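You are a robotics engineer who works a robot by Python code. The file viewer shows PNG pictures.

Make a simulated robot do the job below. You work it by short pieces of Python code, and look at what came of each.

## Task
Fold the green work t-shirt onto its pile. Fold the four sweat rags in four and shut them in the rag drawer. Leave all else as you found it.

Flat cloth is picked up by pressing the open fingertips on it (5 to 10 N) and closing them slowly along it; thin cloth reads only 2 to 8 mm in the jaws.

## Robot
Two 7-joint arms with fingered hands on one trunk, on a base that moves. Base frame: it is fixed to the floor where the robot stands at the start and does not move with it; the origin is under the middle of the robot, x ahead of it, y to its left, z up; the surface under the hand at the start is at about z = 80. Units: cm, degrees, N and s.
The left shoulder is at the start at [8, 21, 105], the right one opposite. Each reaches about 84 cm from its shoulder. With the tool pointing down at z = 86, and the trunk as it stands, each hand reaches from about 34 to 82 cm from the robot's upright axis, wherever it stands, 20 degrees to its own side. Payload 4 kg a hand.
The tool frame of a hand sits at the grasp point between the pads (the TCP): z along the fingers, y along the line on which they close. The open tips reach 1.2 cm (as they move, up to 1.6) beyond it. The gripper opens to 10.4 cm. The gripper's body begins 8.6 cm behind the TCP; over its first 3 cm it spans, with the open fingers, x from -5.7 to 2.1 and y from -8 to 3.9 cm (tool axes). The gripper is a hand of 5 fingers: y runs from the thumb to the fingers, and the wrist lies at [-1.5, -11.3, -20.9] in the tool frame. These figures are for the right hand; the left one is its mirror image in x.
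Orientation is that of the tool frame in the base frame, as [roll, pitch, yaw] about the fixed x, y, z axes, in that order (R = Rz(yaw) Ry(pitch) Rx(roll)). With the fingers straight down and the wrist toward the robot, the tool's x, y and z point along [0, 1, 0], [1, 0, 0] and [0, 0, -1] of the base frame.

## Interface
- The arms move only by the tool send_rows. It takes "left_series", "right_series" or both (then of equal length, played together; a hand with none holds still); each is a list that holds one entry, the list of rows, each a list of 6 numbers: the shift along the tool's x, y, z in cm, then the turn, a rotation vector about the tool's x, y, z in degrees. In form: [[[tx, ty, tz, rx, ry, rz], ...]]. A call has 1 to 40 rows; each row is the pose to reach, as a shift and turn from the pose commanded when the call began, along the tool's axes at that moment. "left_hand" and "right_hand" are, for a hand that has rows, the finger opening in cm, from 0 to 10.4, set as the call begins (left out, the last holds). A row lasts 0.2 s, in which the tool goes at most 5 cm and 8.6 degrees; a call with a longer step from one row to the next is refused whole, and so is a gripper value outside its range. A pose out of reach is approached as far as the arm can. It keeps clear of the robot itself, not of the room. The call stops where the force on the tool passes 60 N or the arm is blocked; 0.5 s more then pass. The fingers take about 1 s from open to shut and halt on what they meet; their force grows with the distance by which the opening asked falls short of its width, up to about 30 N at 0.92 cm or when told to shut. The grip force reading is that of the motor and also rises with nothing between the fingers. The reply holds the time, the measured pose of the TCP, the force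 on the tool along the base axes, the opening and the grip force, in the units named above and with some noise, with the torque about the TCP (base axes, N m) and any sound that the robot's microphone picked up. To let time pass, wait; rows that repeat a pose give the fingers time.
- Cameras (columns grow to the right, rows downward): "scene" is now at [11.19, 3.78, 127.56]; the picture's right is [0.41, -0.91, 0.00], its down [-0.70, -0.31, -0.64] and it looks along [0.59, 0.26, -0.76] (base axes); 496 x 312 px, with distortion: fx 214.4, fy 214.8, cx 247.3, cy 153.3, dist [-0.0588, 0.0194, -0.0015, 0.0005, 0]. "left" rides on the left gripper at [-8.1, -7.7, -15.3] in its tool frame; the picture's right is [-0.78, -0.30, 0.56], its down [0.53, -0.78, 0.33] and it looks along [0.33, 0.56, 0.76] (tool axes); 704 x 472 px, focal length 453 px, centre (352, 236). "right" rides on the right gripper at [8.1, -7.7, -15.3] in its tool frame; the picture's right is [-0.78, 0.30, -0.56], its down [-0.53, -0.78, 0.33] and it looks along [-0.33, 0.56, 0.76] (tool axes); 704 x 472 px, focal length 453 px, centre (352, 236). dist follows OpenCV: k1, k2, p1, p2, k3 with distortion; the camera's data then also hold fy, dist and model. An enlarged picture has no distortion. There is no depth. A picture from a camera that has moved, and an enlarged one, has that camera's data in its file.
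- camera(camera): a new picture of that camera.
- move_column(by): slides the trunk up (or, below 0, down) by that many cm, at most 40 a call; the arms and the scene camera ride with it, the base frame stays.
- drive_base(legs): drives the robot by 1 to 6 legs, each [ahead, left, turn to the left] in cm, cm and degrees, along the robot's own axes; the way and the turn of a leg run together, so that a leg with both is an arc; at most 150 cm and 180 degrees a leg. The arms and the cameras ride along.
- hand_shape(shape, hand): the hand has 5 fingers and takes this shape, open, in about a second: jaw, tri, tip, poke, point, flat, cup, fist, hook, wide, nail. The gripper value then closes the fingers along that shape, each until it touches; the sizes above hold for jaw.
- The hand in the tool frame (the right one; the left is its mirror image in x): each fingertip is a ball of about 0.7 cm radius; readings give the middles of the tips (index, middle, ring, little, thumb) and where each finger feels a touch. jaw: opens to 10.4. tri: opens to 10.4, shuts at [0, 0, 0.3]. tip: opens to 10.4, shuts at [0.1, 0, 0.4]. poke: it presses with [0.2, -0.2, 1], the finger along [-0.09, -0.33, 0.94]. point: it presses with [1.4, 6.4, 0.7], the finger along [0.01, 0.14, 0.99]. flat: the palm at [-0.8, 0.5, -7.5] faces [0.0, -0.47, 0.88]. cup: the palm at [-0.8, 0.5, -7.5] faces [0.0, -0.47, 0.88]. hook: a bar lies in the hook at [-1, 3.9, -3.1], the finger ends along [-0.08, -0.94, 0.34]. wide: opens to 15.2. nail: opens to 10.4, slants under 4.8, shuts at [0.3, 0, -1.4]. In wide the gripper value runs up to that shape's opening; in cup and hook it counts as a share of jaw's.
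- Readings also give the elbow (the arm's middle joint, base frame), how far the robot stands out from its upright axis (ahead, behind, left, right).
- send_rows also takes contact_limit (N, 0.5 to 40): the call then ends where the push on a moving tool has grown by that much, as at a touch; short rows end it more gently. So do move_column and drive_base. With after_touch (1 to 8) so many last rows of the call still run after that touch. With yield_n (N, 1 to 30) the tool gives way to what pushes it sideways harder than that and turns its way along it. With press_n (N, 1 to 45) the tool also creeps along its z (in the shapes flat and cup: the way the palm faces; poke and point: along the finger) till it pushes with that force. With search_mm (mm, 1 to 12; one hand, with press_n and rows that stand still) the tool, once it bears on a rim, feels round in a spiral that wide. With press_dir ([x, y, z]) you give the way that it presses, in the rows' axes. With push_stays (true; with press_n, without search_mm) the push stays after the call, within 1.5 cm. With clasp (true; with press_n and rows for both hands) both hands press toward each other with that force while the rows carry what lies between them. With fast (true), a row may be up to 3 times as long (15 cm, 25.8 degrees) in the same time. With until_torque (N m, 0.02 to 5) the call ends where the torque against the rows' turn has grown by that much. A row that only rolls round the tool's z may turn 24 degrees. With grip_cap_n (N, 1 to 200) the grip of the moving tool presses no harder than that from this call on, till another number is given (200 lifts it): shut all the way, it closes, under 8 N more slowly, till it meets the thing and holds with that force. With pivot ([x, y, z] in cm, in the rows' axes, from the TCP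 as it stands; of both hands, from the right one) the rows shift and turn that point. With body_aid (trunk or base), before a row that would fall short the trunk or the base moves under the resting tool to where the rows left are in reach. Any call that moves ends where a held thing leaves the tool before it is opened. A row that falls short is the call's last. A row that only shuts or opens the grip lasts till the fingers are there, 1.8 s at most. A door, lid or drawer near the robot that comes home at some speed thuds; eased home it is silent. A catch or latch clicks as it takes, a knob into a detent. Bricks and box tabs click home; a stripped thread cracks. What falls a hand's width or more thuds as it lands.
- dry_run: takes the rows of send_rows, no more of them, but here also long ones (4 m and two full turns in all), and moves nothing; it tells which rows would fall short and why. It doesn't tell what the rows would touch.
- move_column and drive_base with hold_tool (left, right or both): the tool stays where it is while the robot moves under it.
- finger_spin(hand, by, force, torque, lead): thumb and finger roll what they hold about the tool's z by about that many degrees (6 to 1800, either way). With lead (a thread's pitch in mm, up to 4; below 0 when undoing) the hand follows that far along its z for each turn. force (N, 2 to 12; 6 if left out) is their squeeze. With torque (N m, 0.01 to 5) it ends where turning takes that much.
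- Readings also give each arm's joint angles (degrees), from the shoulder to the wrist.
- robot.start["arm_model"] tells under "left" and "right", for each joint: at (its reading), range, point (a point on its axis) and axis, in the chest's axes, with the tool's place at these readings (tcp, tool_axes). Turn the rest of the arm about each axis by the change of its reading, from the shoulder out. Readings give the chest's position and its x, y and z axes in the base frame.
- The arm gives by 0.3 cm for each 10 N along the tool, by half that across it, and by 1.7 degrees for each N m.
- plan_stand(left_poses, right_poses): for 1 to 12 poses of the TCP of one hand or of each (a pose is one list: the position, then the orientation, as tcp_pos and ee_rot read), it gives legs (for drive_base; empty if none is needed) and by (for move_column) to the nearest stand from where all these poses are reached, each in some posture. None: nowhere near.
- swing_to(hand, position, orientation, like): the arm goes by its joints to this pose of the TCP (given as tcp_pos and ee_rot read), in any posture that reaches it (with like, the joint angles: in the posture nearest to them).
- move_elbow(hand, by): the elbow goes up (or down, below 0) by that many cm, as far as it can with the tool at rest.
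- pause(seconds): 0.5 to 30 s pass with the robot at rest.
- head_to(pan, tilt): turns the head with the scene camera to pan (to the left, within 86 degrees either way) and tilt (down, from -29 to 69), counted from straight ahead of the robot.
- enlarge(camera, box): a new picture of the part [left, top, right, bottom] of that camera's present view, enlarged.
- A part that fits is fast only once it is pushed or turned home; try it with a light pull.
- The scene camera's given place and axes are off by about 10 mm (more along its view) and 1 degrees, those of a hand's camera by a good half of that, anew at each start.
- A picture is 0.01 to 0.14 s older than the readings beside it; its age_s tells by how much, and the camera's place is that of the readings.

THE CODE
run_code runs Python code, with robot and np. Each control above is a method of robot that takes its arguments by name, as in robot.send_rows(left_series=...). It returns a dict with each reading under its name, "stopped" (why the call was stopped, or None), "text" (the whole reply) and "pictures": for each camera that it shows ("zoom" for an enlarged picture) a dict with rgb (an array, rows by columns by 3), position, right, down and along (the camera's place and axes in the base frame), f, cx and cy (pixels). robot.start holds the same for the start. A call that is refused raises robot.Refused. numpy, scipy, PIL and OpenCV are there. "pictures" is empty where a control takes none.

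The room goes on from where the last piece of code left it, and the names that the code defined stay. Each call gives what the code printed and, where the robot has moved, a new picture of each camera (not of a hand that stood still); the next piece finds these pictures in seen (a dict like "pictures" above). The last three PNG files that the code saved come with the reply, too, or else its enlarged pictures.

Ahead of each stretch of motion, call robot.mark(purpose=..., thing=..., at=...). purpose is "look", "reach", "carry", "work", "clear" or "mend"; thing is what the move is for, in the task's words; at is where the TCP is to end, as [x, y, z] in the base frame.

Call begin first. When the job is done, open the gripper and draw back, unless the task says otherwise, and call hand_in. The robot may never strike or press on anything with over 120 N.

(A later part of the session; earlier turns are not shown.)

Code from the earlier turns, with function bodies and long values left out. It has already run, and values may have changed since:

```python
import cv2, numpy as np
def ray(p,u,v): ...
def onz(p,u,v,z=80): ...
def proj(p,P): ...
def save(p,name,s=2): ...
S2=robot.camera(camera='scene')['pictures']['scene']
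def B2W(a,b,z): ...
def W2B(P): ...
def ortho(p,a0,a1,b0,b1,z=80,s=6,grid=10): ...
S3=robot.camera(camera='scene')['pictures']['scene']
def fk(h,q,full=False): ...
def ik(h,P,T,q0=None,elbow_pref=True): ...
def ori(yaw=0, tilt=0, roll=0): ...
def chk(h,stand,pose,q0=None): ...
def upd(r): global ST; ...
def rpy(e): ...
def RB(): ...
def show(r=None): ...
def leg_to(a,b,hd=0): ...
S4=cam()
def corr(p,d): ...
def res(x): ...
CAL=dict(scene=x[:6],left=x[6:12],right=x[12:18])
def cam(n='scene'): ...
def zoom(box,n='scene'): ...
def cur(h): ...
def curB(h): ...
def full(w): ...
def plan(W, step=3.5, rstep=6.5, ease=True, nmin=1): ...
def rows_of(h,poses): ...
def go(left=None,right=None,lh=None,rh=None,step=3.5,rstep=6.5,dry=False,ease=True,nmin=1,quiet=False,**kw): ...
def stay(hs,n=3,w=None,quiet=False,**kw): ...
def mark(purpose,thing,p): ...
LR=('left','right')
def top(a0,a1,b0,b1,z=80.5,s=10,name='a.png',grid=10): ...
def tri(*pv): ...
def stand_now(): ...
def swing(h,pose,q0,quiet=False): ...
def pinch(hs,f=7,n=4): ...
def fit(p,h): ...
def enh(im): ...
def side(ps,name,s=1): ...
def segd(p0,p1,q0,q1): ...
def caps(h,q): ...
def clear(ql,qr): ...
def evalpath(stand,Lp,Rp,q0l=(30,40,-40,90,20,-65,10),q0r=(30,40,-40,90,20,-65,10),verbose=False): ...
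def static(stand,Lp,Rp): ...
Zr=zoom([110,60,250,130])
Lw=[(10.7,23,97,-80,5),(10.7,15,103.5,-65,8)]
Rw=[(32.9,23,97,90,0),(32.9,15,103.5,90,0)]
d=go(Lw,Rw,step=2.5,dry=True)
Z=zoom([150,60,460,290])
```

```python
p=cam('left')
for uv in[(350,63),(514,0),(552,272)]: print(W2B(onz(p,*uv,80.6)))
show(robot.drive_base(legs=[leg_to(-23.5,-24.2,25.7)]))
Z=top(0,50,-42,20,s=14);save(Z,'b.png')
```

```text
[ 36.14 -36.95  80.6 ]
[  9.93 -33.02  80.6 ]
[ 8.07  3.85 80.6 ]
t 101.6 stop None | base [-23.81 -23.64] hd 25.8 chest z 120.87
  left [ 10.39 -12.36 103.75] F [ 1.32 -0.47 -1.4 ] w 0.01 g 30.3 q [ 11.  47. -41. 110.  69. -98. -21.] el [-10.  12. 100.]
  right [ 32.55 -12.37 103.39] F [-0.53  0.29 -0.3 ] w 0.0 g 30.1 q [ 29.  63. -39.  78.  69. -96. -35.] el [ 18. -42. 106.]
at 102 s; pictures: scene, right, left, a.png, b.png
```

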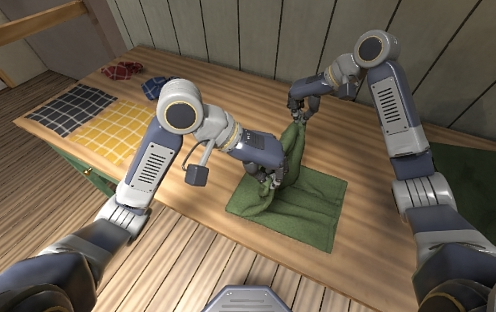

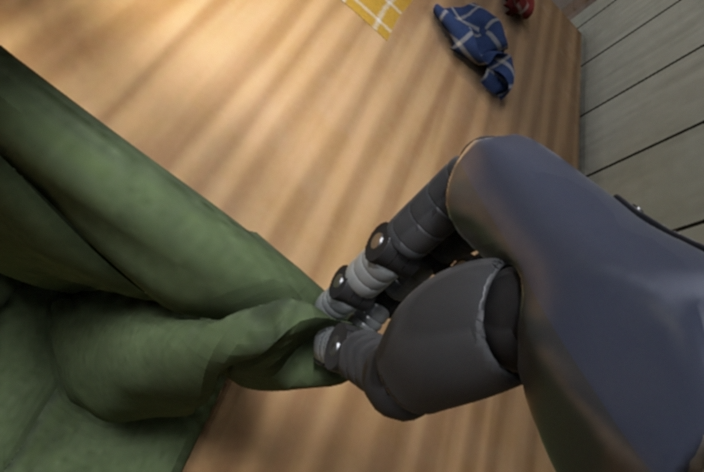

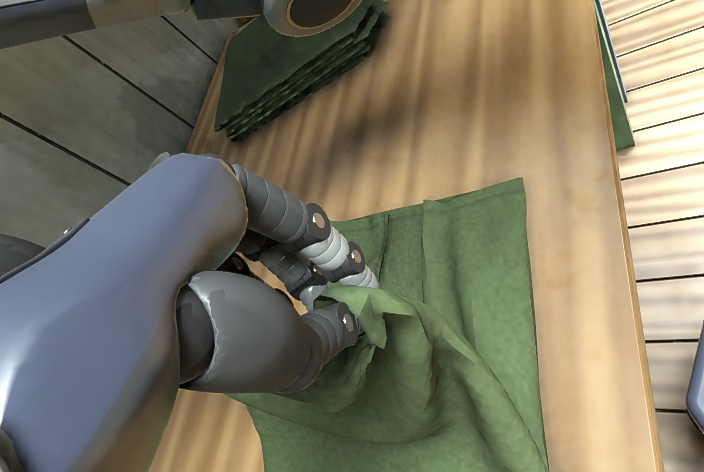

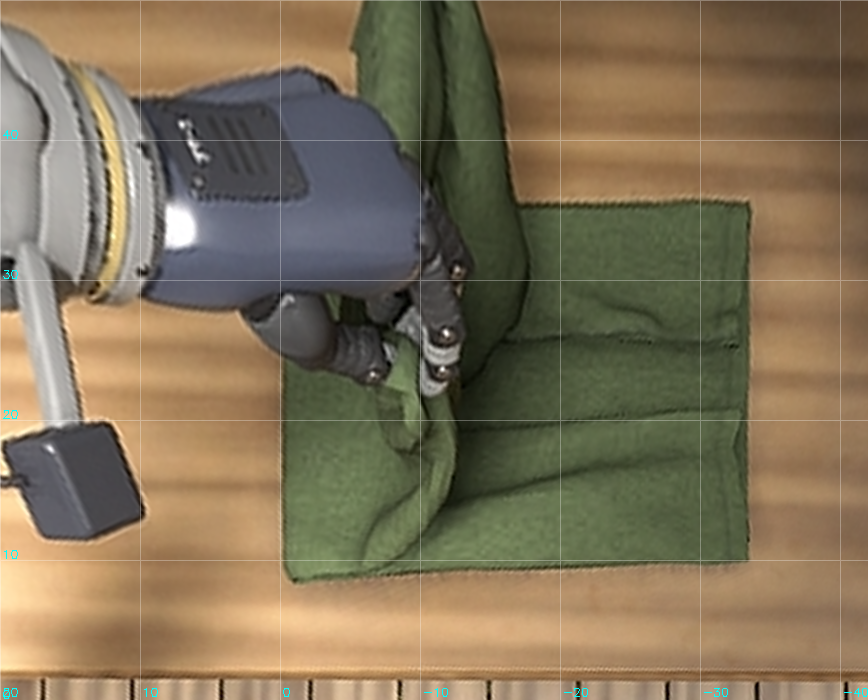

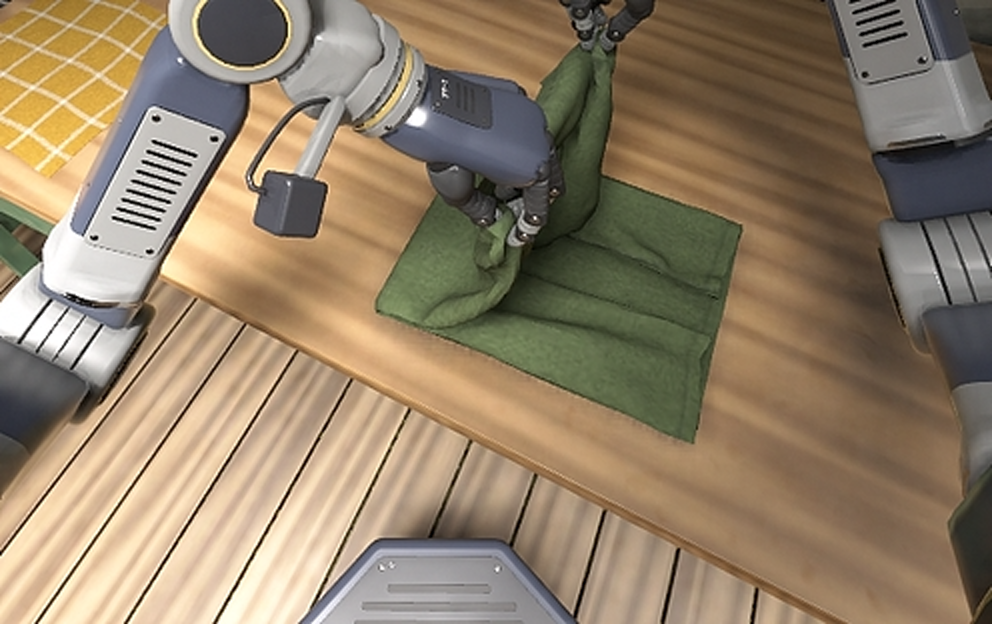

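```python
Lw=[(11.0,-20,98.3,-62,0),(11.4,-25.6,89.5,-65,-8),(11.6,-27.3,84.6,-65,-12)];Rw=[(33.1,-20,98.3,90,5),(33.4,-25.6,89.5,90,18),(33.6,-27.3,84.6,90,25)]
d=go(Lw,Rw,step=2.2,dry=True)
if 'every row' in d['text']: go(Lw,Rw,step=2.2)
Z=top(0,50,-42,10,s=14);save(Z,'b.png')
```

```text
dry 14 rows: every row is in reach
left fingertips at the last pose, as now bent (base frame): [[55.1, -10.9, 83.9], [56.6, -9.3, 84.1], [57.4, -7.9, 84.4], [58.9, -7.1, 85.6], [55.1, -9.4, 84.5]]
right fingertips at the last pose, as now bent (base frame): [[75.3, -2.2, 84.3], [76.9, -1.6, 84.2], [78.5, -1.1, 84.5], [80.1, -1.0, 85.8], [76.3, -3.1, 83.8]]
t 107.1 stop None | base [-23.81 -23.64] hd 25.8 chest z 120.9
  left [ 11.5  -27.29  84.51] F [0.79 0.14 0.7 ] w 0.01 g 29.5 q [-17.  44. -60.  82.  43. -79. -11.] el [-6.  3. 99.]
  right [ 33.47 -27.34  84.64] F [-0.66  0.23  1.  ] w 0.0 g 30.1 q [ 54.  33. -33.  66.  79. -92. -86.] el [  5. -47.  95.]
  >> left joints allow a turn about the tool's z of: [100.0, -90.0]
  >> right joints allow a turn about the tool's z of: [170.0, -100.0]
at 107 s; pictures: scene, right, left, a.png, b.png
```

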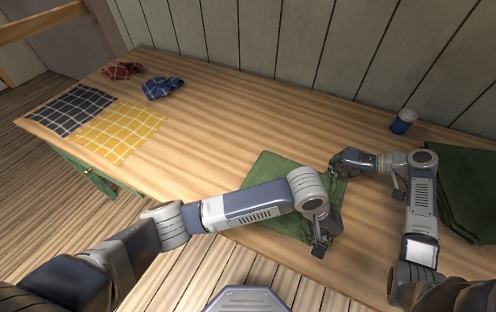

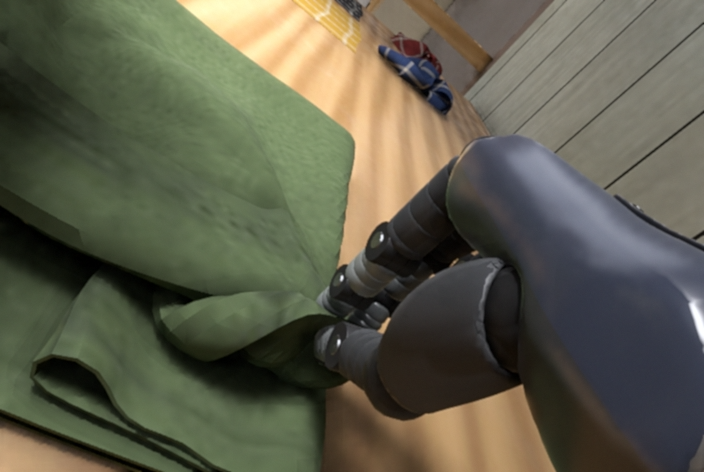

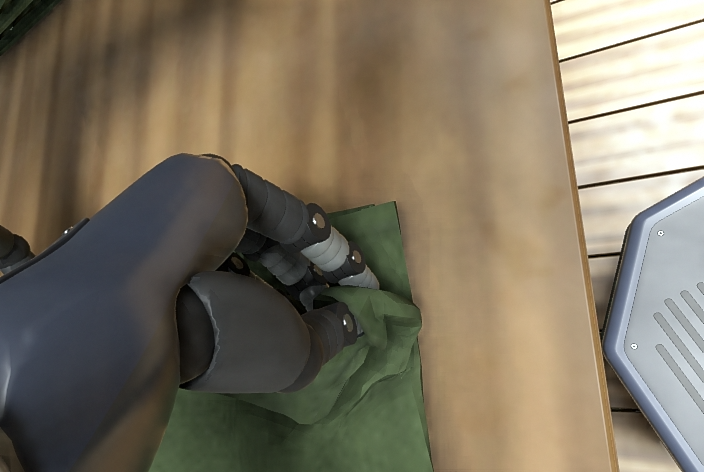

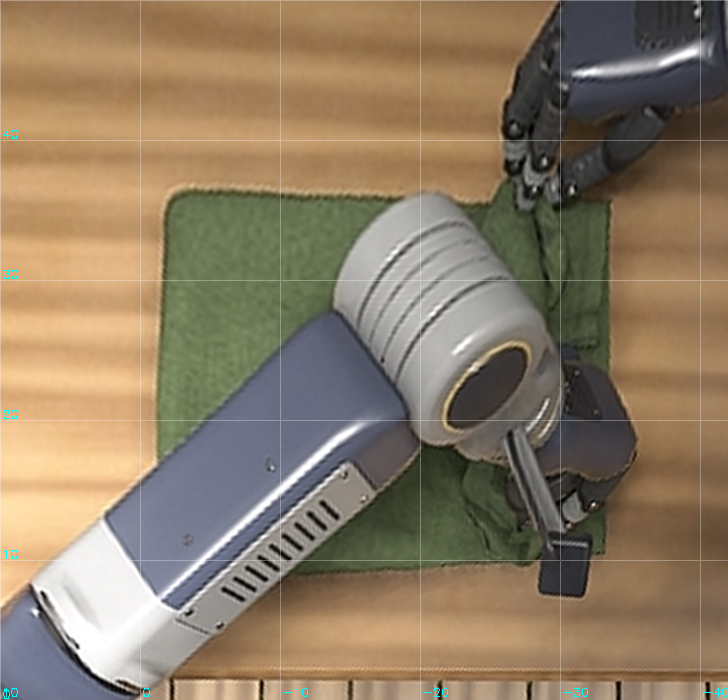

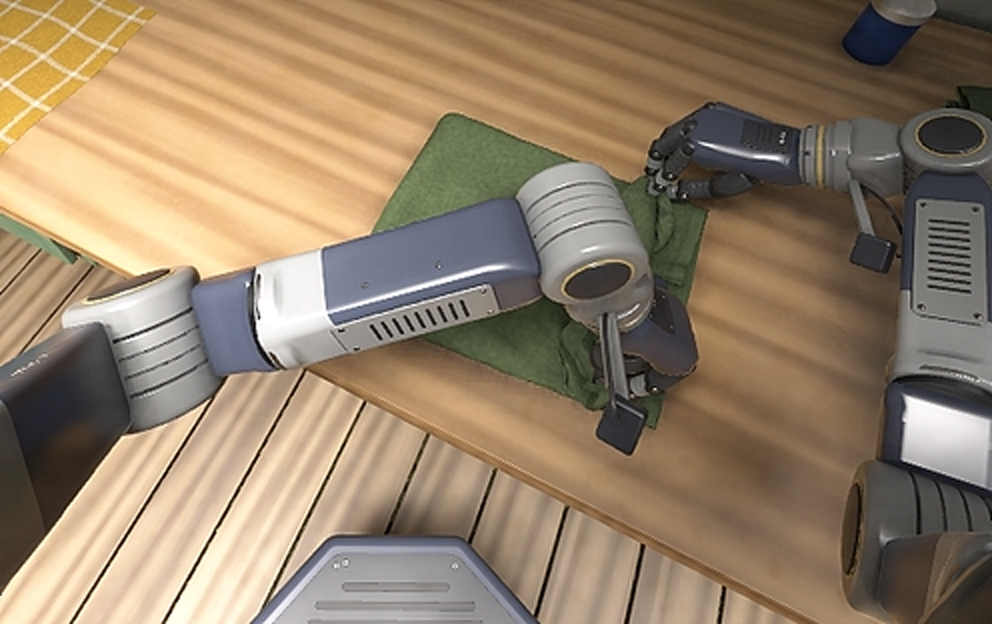

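```python
mark('clear','green work t-shirt',(13,-18,91))
stay(LR,2,w=3.5,quiet=True)
Lw=[(11.6,-28.3,88,-60,-8),(12.5,-20,92,-20,0)];Rw=[(33.6,-29,88,90,18),(32,-22,92,90,0)]
d=go(Lw,Rw,step=2.8,dry=True)
if 'every row' in d['text']: go(Lw,Rw,step=2.8)
Z=top(0,45,-42,5,z=82,s=16,grid=5);save(Z,'b.png')
```

```text
dry 10 rows: every row is in reach
left fingertips at the last pose, as now bent (base frame): [[56.2, -2.9, 91.7], [56.2, -1.2, 91.7], [56.2, 0.4, 92.1], [56.4, 2.0, 93.4], [51.1, -2.2, 91.8]]
right fingertips at the last pose, as now bent (base frame): [[71.4, 4.4, 91.6], [73.0, 4.9, 91.6], [74.5, 5.6, 92.0], [75.8, 6.2, 93.2], [73.6, -0.1, 91.7]]
t 110.9 stop None | base [-23.81 -23.64] hd 25.8 chest z 120.85
  left [ 12.5  -19.88  92.12] F [ 0.26  0.44 -0.7 ] w 3.65 g 0.2 q [ -6.  34. -58. 109.  14. -90.  28.] el [-12.   6.  95.]
  right [ 32.1  -22.08  92.03] F [-0.02 -0.95 -0.4 ] w 3.47 g 0.1 q [ 45.  44. -42.  84.  63. -95. -52.] el [ 11. -47.  98.]
  >> left joints allow a turn about the tool's z of: [210.0, -50.0]
  >> right joints allow a turn about the tool's z of: [120.0, -130.0]
at 111 s; pictures: scene, right, left, a.png, b.png
```

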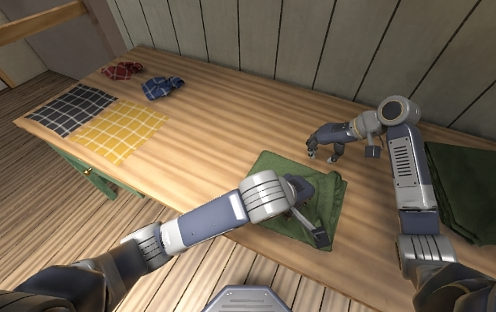

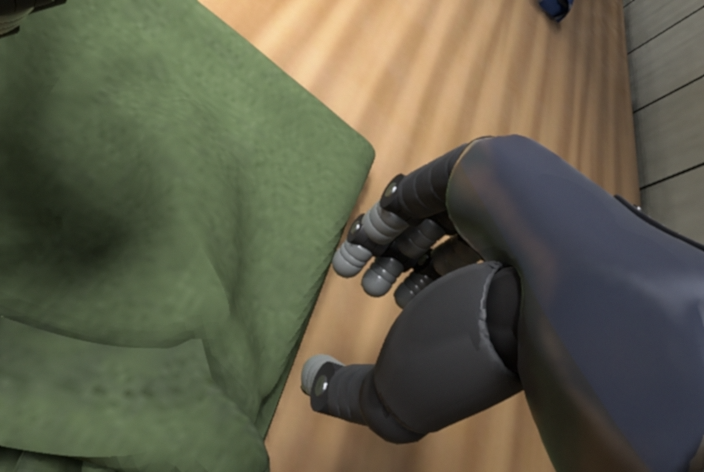

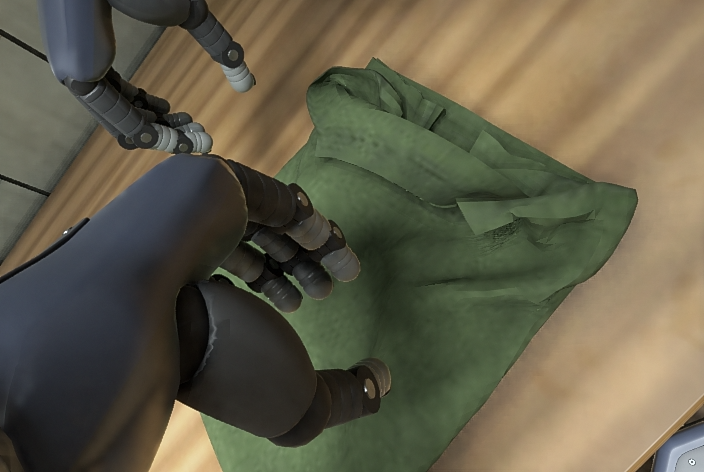

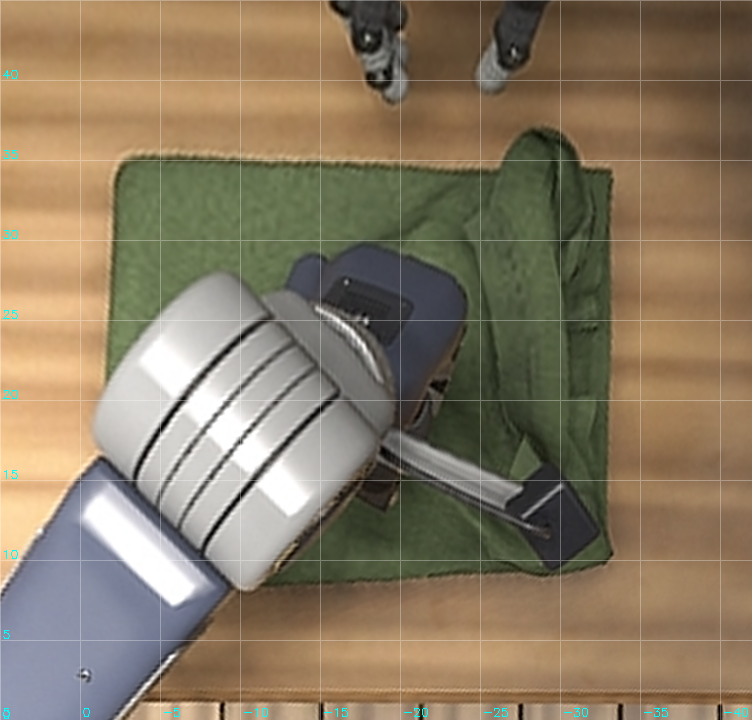

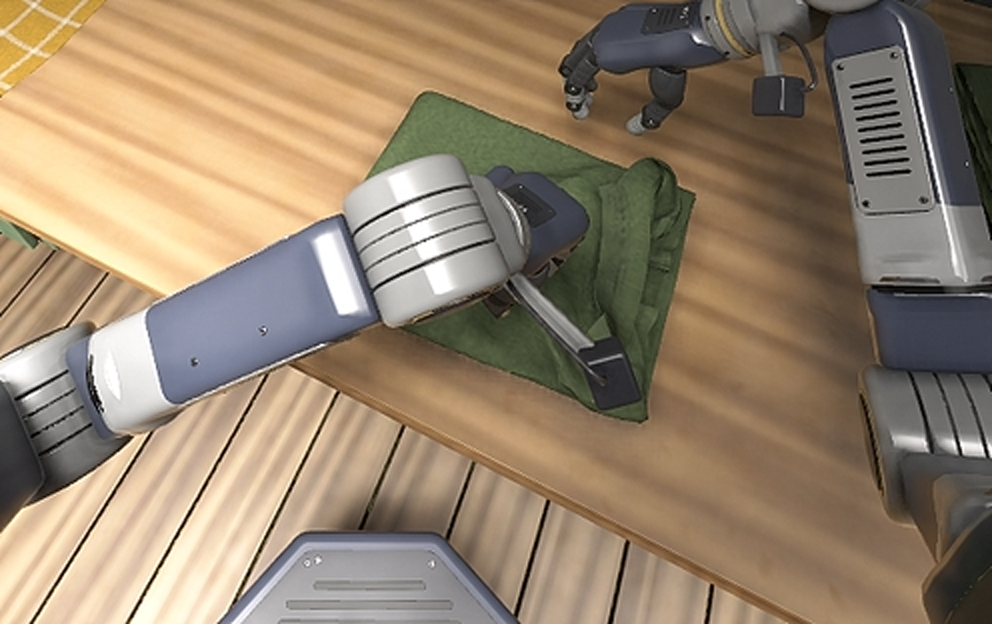

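```python
Z1=zoom([290,40,650,320],'left');Z2=zoom([0,240,340,472],'right');Z3=zoom([280,160,360,255])
side([Z1,Z3],'a.png',1.3);side([Z2],'b.png',1.5)
```

```text
x offsets [   0  704 1200]
x offsets [  0 704]
at 111 s; pictures: a.png, b.png
```

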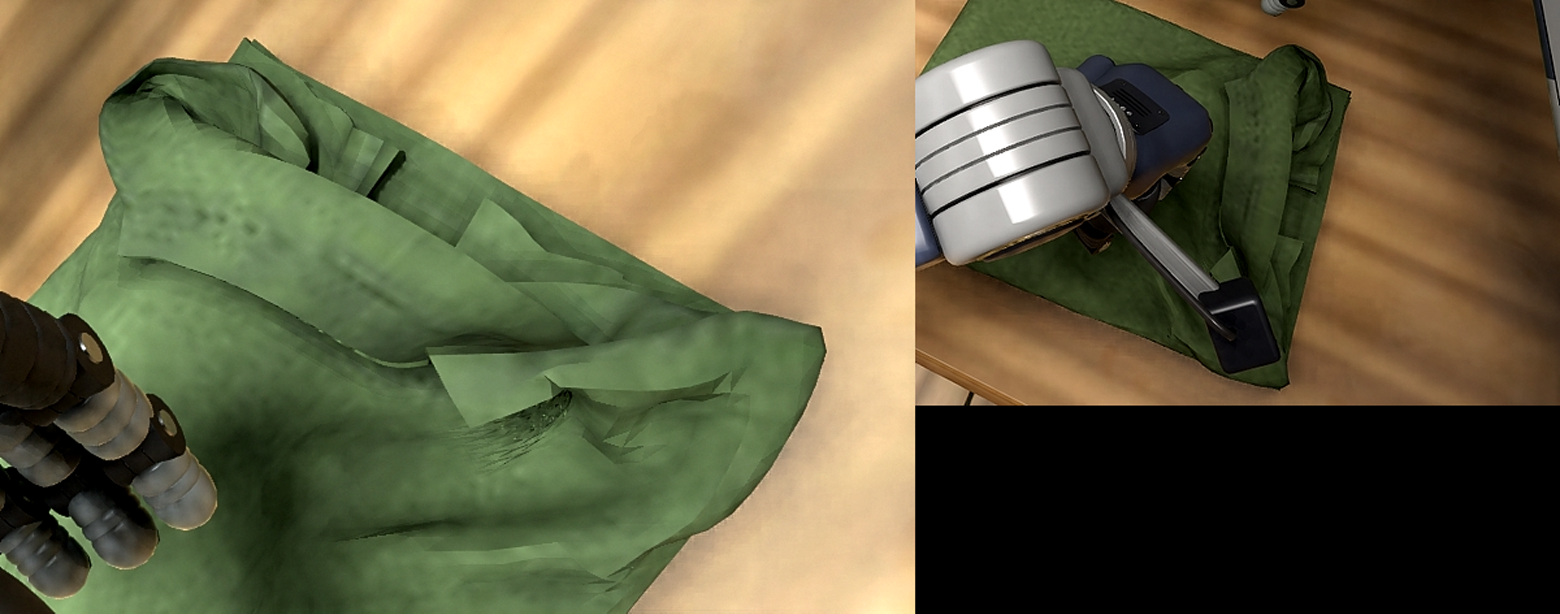

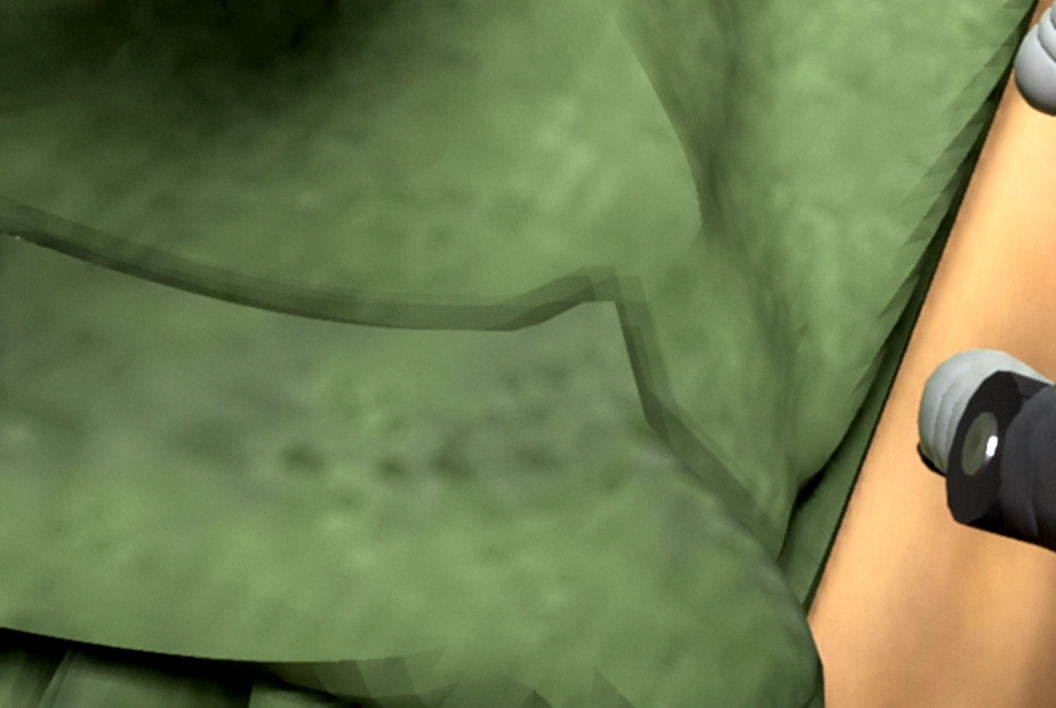

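```python
A=lambda u,v:(Z1,(u/1.3,v/1.3));Sx=lambda u,v:(Z3,(u/1.3-704,v/1.3));Bx=lambda u,v:(Z2,(u/1.5,v/1.5))
print('neckF',tri(A(120,254),Bx(615,300),Sx(1225,84)))
print('neckN',tri(A(427,347),Sx(1229,246)))
print('rollF',tri(A(150,62),Sx(1297,45)))
print('slv',tri(A(487,199),Sx(1302,241)))
print('hemF',tri(A(248,38),Sx(1350,92)))
print('cornN',tri(A(823,330),Sx(1288,385)))
print('mid',tri(A(322,332),Bx(10,235)))
```

```text
neckF [ 28.75 -23.71  84.93   0.21]
neckN [ 15.06 -26.95  87.42   0.02]
rollF [ 35.54 -29.15  83.8    0.85]
slv [ 20.52 -32.29  81.69   0.07]
hemF [ 34.85 -33.4   81.29   0.05]
cornN [ 10.89 -33.79  80.31   0.01]
mid [ 21.25 -25.91  82.92   0.  ]
at 111 s; pictures: none, as the robot has not moved
```

```python
mark('work','green work t-shirt',(14.3,-38,84))
Lw=[(14.3,-20.5,86,-20,0),(14.3,-22.5,84.2,-20,0),(14.3,-29,83.9,-20,0),(14.3,-38,83.3,-20,0),(13,-38,90,-15,0)]
Rw=[(29.6,-22,87,90,-12),(29.6,-23.5,85.2,90,-15),(29.8,-31,84.9,90,-15),(30,-40.5,84.1,90,-15),(32,-40,90,90,0)]
d=go(Lw,Rw,step=2,dry=True)
if 'every row' in d['text']: go(Lw,Rw,step=2)
Z=top(0,45,-45,5,z=82,s=16,grid=5);save(Z,'b.png')
```

```text
dry 19 rows: every row is in reach
left fingertips at the last pose, as now bent (base frame): [[62.7, -19.6, 89.5], [62.5, -17.9, 89.5], [62.4, -16.3, 89.9], [62.5, -14.8, 91.1], [57.5, -19.4, 89.6]]
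right fingertips at the last pose, as now bent (base frame): [[77.2, -12.6, 89.6], [78.8, -12.0, 89.6], [80.3, -11.4, 90.0], [81.7, -10.7, 91.1], [79.5, -17.1, 89.6]]
t 115.2 stop None | base [-23.81 -23.64] hd 25.8 chest z 120.92
  left [ 12.76 -38.03  89.83] F [-0.02  0.85 -0.5 ] w 3.65 g 0.1 q [-44.  48. -54.  79.   8. -87.  54.] el [ -5.  -7. 100.]
  right [ 32.02 -39.96  89.9 ] F [-0.05  0.76  0.7 ] w 3.47 g 0.0 q [  67.   43.  -40.   79.   67. -107.  -75.] el [  6. -53.  98.]
  >> left joints allow a turn about the tool's z of: [130.0, -10.0]
  >> right joints allow a turn about the tool's z of: [90.0, -120.0]
at 115 s; pictures: scene, right, left, a.png, b.png
```

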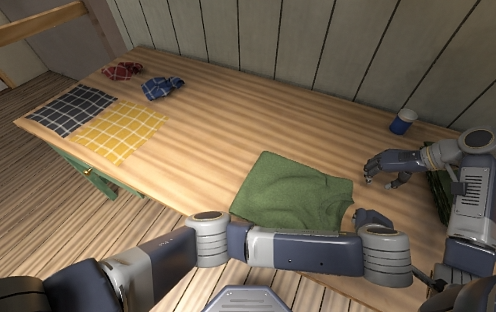

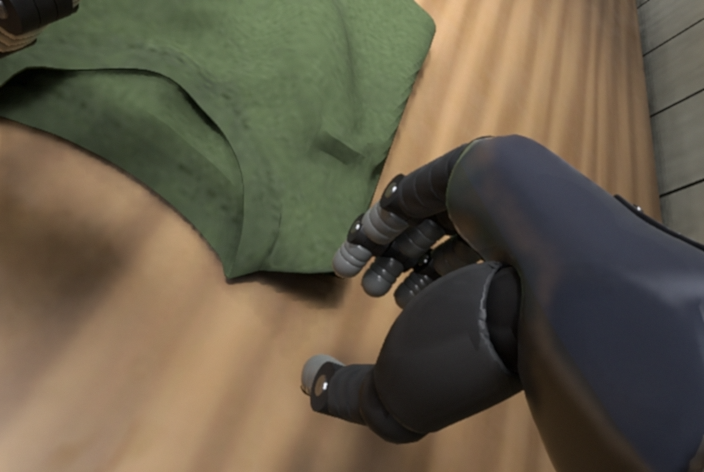

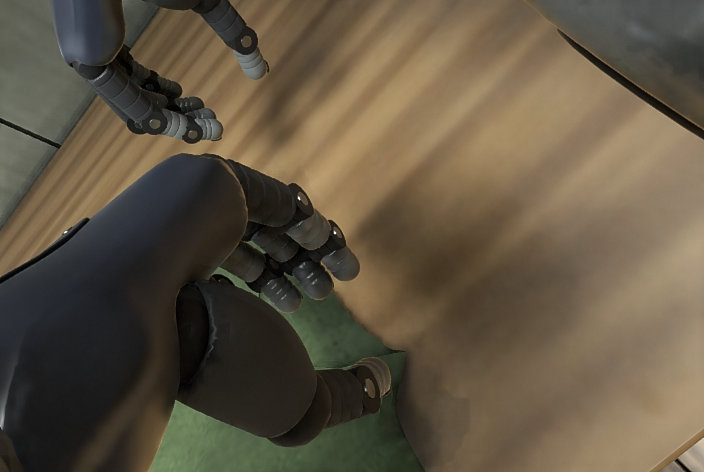

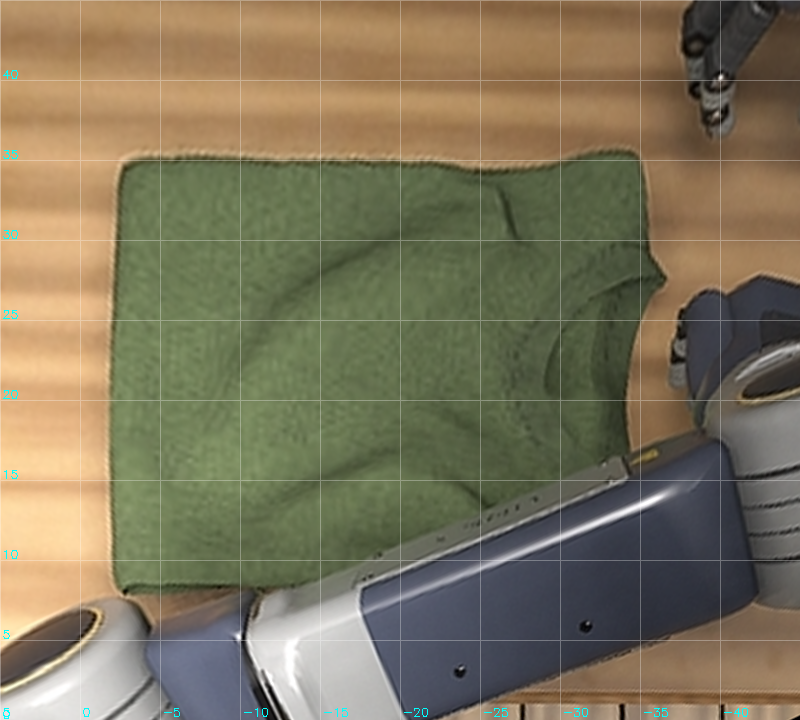

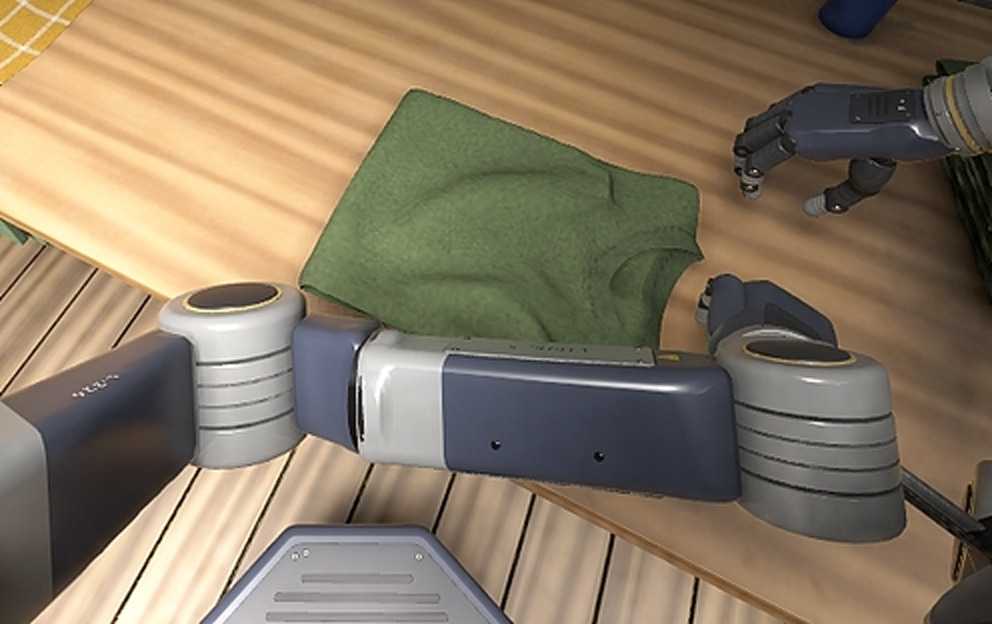

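```python
S3c=corr(S3,CAL['scene']);S4c=corr(S4,CAL['scene']);S2c=corr(S2,CAL['scene'])
print('green leg',W2B(onz(S3c,360,136,0)),W2B(onz(S4c,385,260,0)),W2B(onz(S2c,302,213,0)))
print('blue leg',W2B(onz(S3c,380,130,0)),W2B(onz(S4c,410,260,0)))
print('left leg',W2B(onz(S4c,78,256,0)))
for uv in[(218,211),(192,234),(301,236),(192,245)]: print('base',onz(S3c,*uv,22))
for yl,yr in[(45,90),(30,100),(20,90)]:
  for st in[(-24,-35,26,121),(-24,-42,26,121),(-24,-50,26,121),(-22,-50,35,121)]:
    print(yl,yr,st,static(st,(12.8,-30,82,yl),(32,-30,82,yr)),static(st,(12.8,-26,112,yl),(32,-26,112,yr)))
U=np.array([np.cos(np.radians(12.7)),np.sin(np.radians(12.7))]);V=np.array([-U[1],U[0]]);PC=np.array([50,-72.9])
def pp(u,v,z,*o): return (*(PC+U*u+V*v),z,*o)
for st in[(-20,-66,0,121),(-20,-66,0,128),(-18,-64,-5,125)]:
    path=[(15.5,112,45),(8,104,35),(-2,95,20),(-9,87,0)]
    print(st,evalpath(st,[pp(u,10.3,z,-32,t) for u,z,t in path],[pp(u,-10.3,z,25,t) for u,z,t in path],q0l=(50,55,-70,90,30,-65,10),q0r=(50,55,-70,90,30,-65,10),verbose=True))
```

```text
green leg [  4.83 -94.04   0.  ] [  4.69 -93.15   0.  ] [  4.59 -92.66   0.  ]
blue leg [   4.16 -109.39    0.  ] [   4.42 -109.19    0.  ]
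left leg [  5.56 101.15   0.  ]
base [21.28 13.59 22.  ]
base [10.91 25.07 22.  ]
base [  9.99 -24.67  22.  ]
base [ 6.21 24.69 22.  ]
45 90 (-24, -35, 26, 121) [0.  7.2 6.2 5.8] [0.  0.  6.4 5.8]
45 90 (-24, -42, 26, 121) [ 0.  10.1  6.4  5.8] [0.  0.  6.4 5.8]
45 90 (-24, -50, 26, 121) [ 0.  16.8  6.4  5.8] [0.  0.  6.4 5.8]
45 90 (-22, -50, 35, 121) [ 0.  18.   6.4  5.8] [0.  0.  6.4 5.8]
30 100 (-24, -35, 26, 121) [ 0.  15.3  8.3  5.8] [ 0.   0.  10.3  5.8]
30 100 (-24, -42, 26, 121) [ 0.  19.6 10.3  5.8] [ 0.   0.  10.3  5.8]
30 100 (-24, -50, 26, 121) [ 0.  27.3 10.3  5.8] [ 0.   0.  10.3  5.8]
30 100 (-22, -50, 35, 121) [ 0.  28.2 10.3  5.8] [ 0.   0.  10.3  5.8]
20 90 (-24, -35, 26, 121) [ 0.  21.5  9.7  5.8] [0.  0.  9.9 5.8]
20 90 (-24, -42, 26, 121) [ 0.  26.4  9.9  5.8] [0.  0.  9.9 5.8]
20 90 (-24, -50, 26, 121) [ 0.  33.9  9.9  5.8] [0.  0.  9.9 5.8]
20 90 (-22, -50, 35, 121) [ 0.  34.7  9.9  5.8] [0.  0.6 9.9 5.8]
left [ 62.86 -59.44 112.   -32.    45.     0.  ] [  7.  74. -31.  32.  81. -30. -50.] e 0.0 el [ 16. -41. 111.]
right [ 67.39 -79.54 112.    25.    45.     0.  ] [  4.  85. -15.   7.  86. -29. -73.] e 0.0 el [ 17. -90. 116.]
left [ 55.54 -61.09 104.   -32.    35.     0.  ] [ 12.  59. -36.  56.  53. -38. -22.] e 0.0 el [ 12. -39. 104.]
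right [ 60.07 -81.19 104.    25.    35.     0.  ] [ 14.  63. -24.  44.  56. -38. -35.] e 0.0 el [ 13. -94. 106.]
left [ 45.78 -63.29  95.   -32.    20.     0.  ] [ 14.  46. -41.  74.  35. -53.  -5.] e 0.0 el [  7. -39.  99.]
right [ 50.31 -83.39  95.    25.    20.     0.  ] [ 22.  48. -29.  65.  42. -54. -22.] e 0.0 el [  7. -96. 100.]
left [ 38.96 -64.83  87.   -32.     0.     0.  ] [ 10.  44. -46.  73.  29. -68.   3.] e 0.0 el [  7. -40.  99.]
right [ 43.48 -84.93  87.    25.     0.     0.  ] [ 24.  45. -34.  66.  35. -69. -17.] e 0.0 el [  6. -96.  99.]
(-20, -66, 0, 121) [0.  4.8 9.1 5.8]
left [ 62.86 -59.44 112.   -32.    45.     0.  ] [  4.  68. -23.  28.  87. -29. -67.] e 0.0 el [ 15. -42. 115.]
right [ 67.39 -79.54 112.    25.    45.     0.  ] [  3.  80.  -6.   2.  94. -27. -92.] e 0.3 el [ 17. -89. 121.]
left [ 55.54 -61.09 104.   -32.    35.     0.  ] [  8.  52. -27.  51.  56. -33. -36.] e 0.0 el [ 10. -41. 108.]
right [ 60.07 -81.19 104.    25.    35.     0.  ] [ 10.  58. -17.  38.  61. -33. -50.] e 0.0 el [ 12. -92. 110.]
left [ 45.78 -63.29  95.   -32.    20.     0.  ] [  8.  37. -30.  68.  32. -45. -16.] e 0.0 el [  4. -42. 103.]
right [ 50.31 -83.39  95.    25.    20.     0.  ] [ 17.  42. -21.  59.  41. -48. -33.] e 0.0 el [  5. -93. 104.]
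left [ 38.96 -64.83  87.   -32.     0.     0.  ] [  3.  36. -33.  65.  22. -59.  -5.] e 0.0 el [  4. -43. 103.]
right [ 43.48 -84.93  87.    25.     0.     0.  ] [ 18.  39. -25.  59.  30. -61. -25.] e 0.0 el [  4. -93. 104.]
(-20, -66, 0, 128) [0.4 0.  9.1 5.8]
left [ 62.86 -59.44 112.   -32.    45.     0.  ] [ 19.  65. -43.  48.  76. -25. -36.] e 0.0 el [ 17. -36. 111.]
right [ 67.39 -79.54 112.    25.    45.     0.  ] [ -0.  83.  -9.   2.  91. -29. -85.] e 0.0 el [ 17. -89. 119.]
left [ 55.54 -61.09 104.   -32.    35.     0.  ] [ 22.  51. -44.  66.  48. -34. -14.] e 0.0 el [ 13. -36. 105.]
right [ 60.07 -81.19 104.    25.    35.     0.  ] [  8.  59. -19.  41.  60. -37. -45.] e 0.0 el [ 12. -92. 108.]
left [ 45.78 -63.29  95.   -32.    20.     0.  ] [ 23.  38. -48.  80.  29. -49.  -1.] e 0.0 el [  8. -37. 101.]
right [ 50.31 -83.39  95.    25.    20.     0.  ] [ 15.  44. -24.  62.  43. -51. -31.] e 0.0 el [  6. -93. 102.]
left [ 38.96 -64.83  87.   -32.     0.     0.  ] [ 18.  37. -52.  77.  25. -64.   7.] e 0.0 el [  8. -39. 100.]
right [ 43.48 -84.93  87.    25.     0.     0.  ] [ 17.  41. -29.  62.  33. -65. -24.] e 0.0 el [  5. -94. 101.]
(-18, -64, -5, 125) [0.  0.4 9.1 5.8]
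at 115 s; pictures: none, as the robot has not moved
```

```python
GL=(13.7,-29.5);GR=(31.7,-29.1)
mark('reach','green work t-shirt',(*GL,82))
show(robot.drive_base(legs=[leg_to(-24,-42,25.8)],hold_tool='both'))
Z=top(0,45,-45,5,z=82,s=16,grid=5);save(Z,'b.png')
Lw=[(GL[0],GL[1]-1,88,22),(*GL,84.3,30)];Rw=[(GR[0],GR[1]-1,88,98),(*GR,84.3,100)]
d=go(Lw,Rw,dry=True)
```

```text
t 119.5 stop None | base [-24.17 -42.1 ] hd 25.8 chest z 120.9
  left [ 12.83 -38.24  89.81] F [-0.09  0.03  0.4 ] w 3.65 g 0.0 q [ -7.  31. -59. 106.   9. -89.  31.] el [-13. -14.  95.]
  right [ 32.09 -40.04  89.72] F [ 0.29  0.53 -0.2 ] w 3.47 g 0.0 q [ 45.  43. -44.  82.  62. -92. -54.] el [ 10. -65.  98.]
dry 9 rows: every row is in reach
left fingertips at the last pose, as now bent (base frame): [[60.1, -9.3, 84.0], [58.8, -8.2, 84.0], [57.6, -7.1, 84.4], [56.6, -6.0, 85.6], [56.3, -12.8, 84.1]]
right fingertips at the last pose, as now bent (base frame): [[73.1, -2.7, 84.0], [74.6, -1.9, 84.0], [75.9, -1.0, 84.4], [77.1, -0.1, 85.6], [76.1, -6.8, 84.1]]
at 119 s; pictures: scene, a.png, b.png
```

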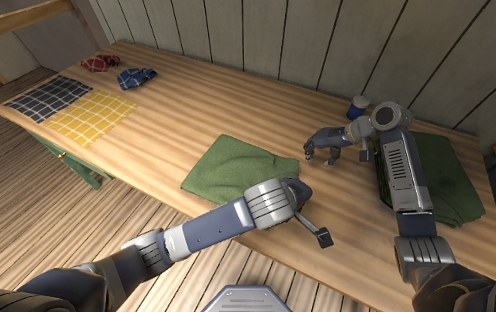

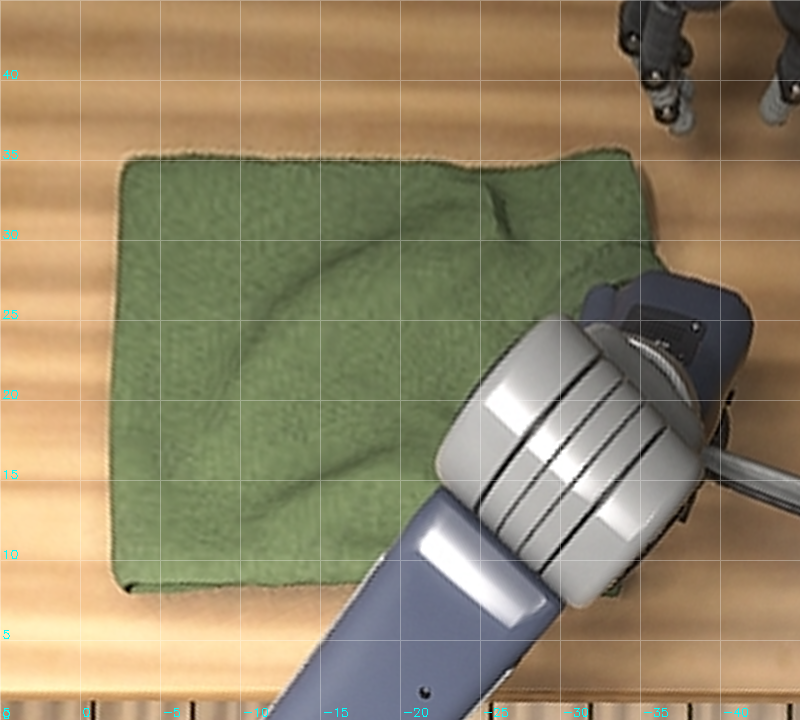

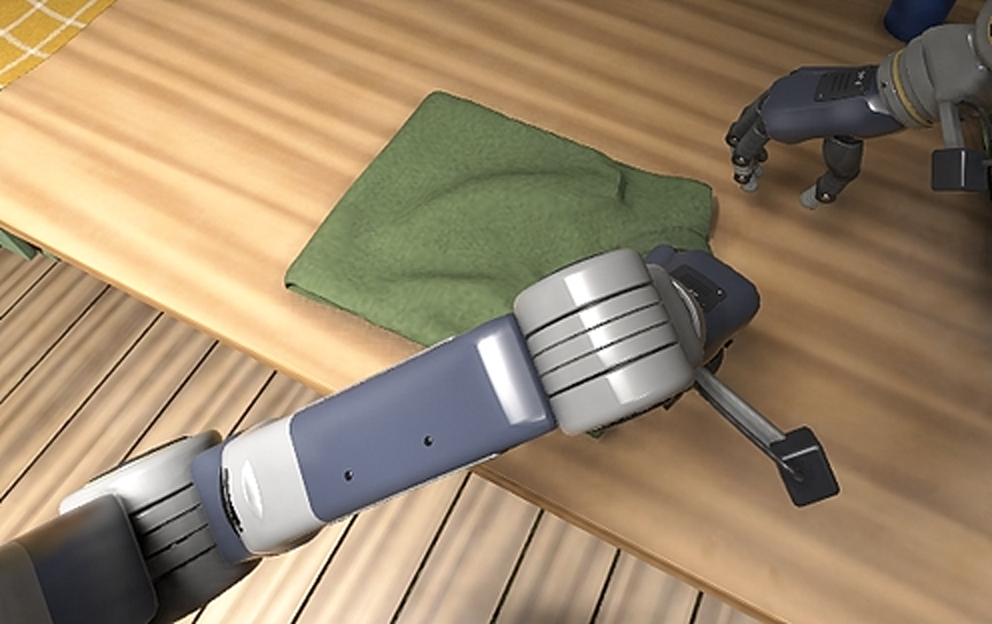

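```python
Lw=[(GL[0],GL[1]-1,88,22),(*GL,83.6,30)];Rw=[(GR[0],GR[1]-1,88,98),(*GR,83.6,100)]
go(Lw,Rw,lh=5.2,rh=5.2)
Z=top(0,45,-45,5,z=82,s=16,grid=5);save(Z,'b.png')
```

```text
t 121.7 stop None | base [-24.16 -42.09] hd 25.8 chest z 120.9
  left [ 13.77 -29.38  83.56] F [-0.77 -0.68 -0.5 ] w 5.09 g 0.0 q [ -7.  21. -55.  99. -17. -95.  63.] el [-18. -15.  92.]
  right [ 31.51 -29.18  83.73] F [ 0.16 -0.16  1.  ] w 5.17 g 0.1 q [ 27.  45. -45.  65.  62. -80. -61.] el [ 13. -59.  99.]
  >> left joints allow a turn about the tool's z of: [240.0, -30.0]
  >> right joints allow a turn about the tool's z of: [210.0, -70.0]
at 122 s; pictures: scene, right, left, a.png, b.png
```

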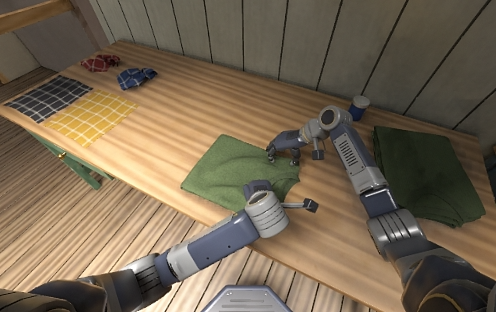

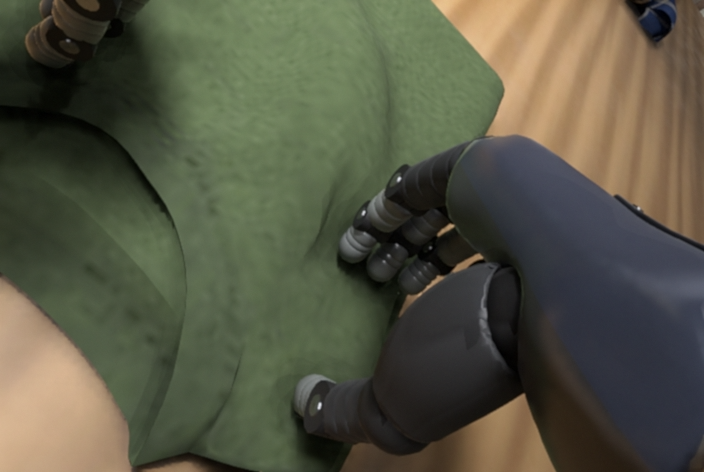

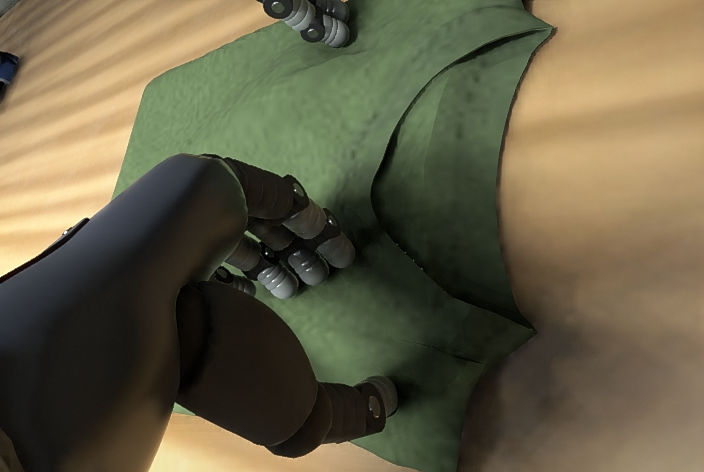

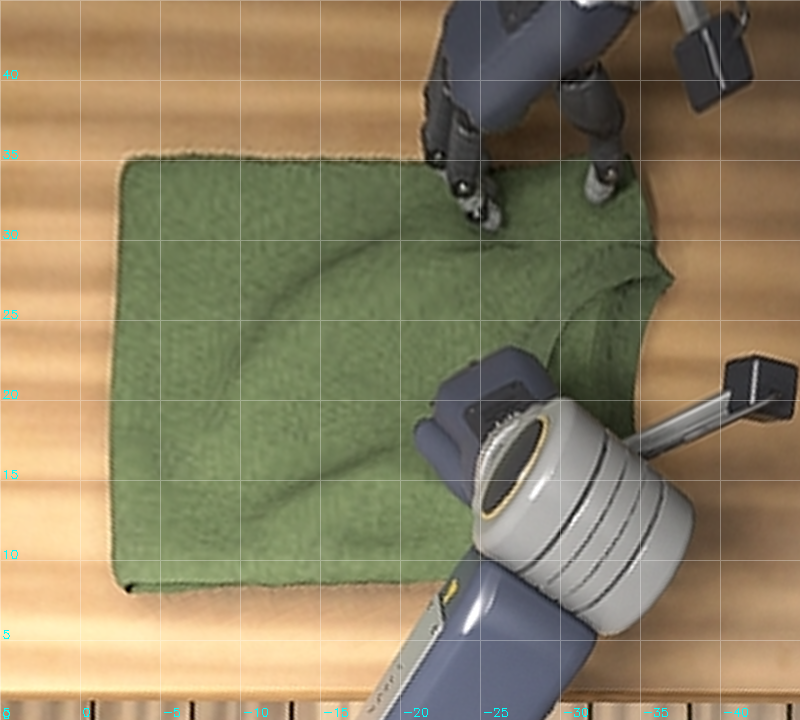

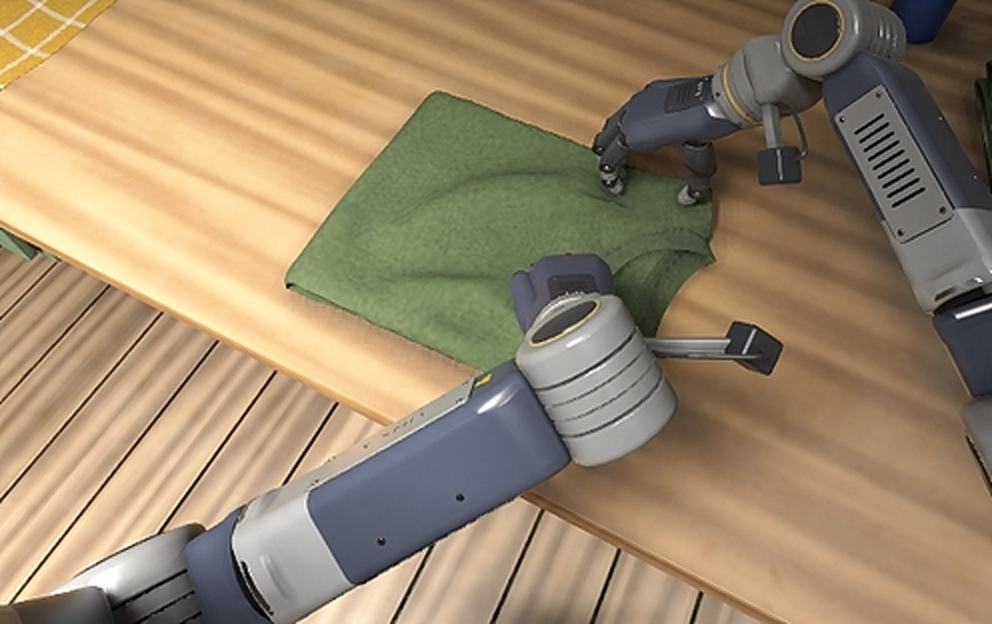

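```python
pinch(LR,f=9,n=6)
mark('carry','green work t-shirt',pp(-9,10,87))
go([(13.4,-29.0,89,30)],[(31.9,-28.6,89,100)],step=1.6)
Z=zoom([170,110,330,230]);save(Z,'a.png')
```

```text
t 126.2 stop None | base [-24.16 -42.09] hd 25.8 chest z 120.93
  left [ 13.83 -29.44  81.96] F [0.53 1.19 6.5 ] w 1.28 g 30.0 q [ -6.  19. -55.  97. -19. -91.  63.] el [-19. -16.  92.]
  right [ 31.38 -28.83  82.07] F [-1.89  2.47  6.9 ] w 0.79 g 30.1 q [ 26.  44. -45.  62.  62. -78. -63.] el [ 12. -59.  98.]
  >> left_mean force: [1.49, 1.25, 7.87]
  >> right_mean force: [-1.93, 1.3, 7.47]
  >> left joints allow a turn about the tool's z of: [240.0, -40.0]
  >> right joints allow a turn about the tool's z of: [200.0, -60.0]
t 128.2 stop None | base [-24.16 -42.08] hd 25.8 chest z 120.96
  left [ 13.19 -29.05  88.61] F [ 0.52  0.56 -0.6 ] w 0.58 g 29.7 q [ -10.   26.  -51.  105.  -13. -105.   60.] el [-15. -15.  93.]
  right [ 32.03 -28.88  88.76] F [-0.56  0.52  0.2 ] w 0.0 g 29.9 q [ 26.  49. -43.  68.  64. -85. -56.] el [ 14. -59. 100.]
  >> left joints allow a turn about the tool's z of: [250.0, -20.0]
  >> right joints allow a turn about the tool's z of: [150.0, -70.0]
at 129 s; pictures: scene, right, left, a.png
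```

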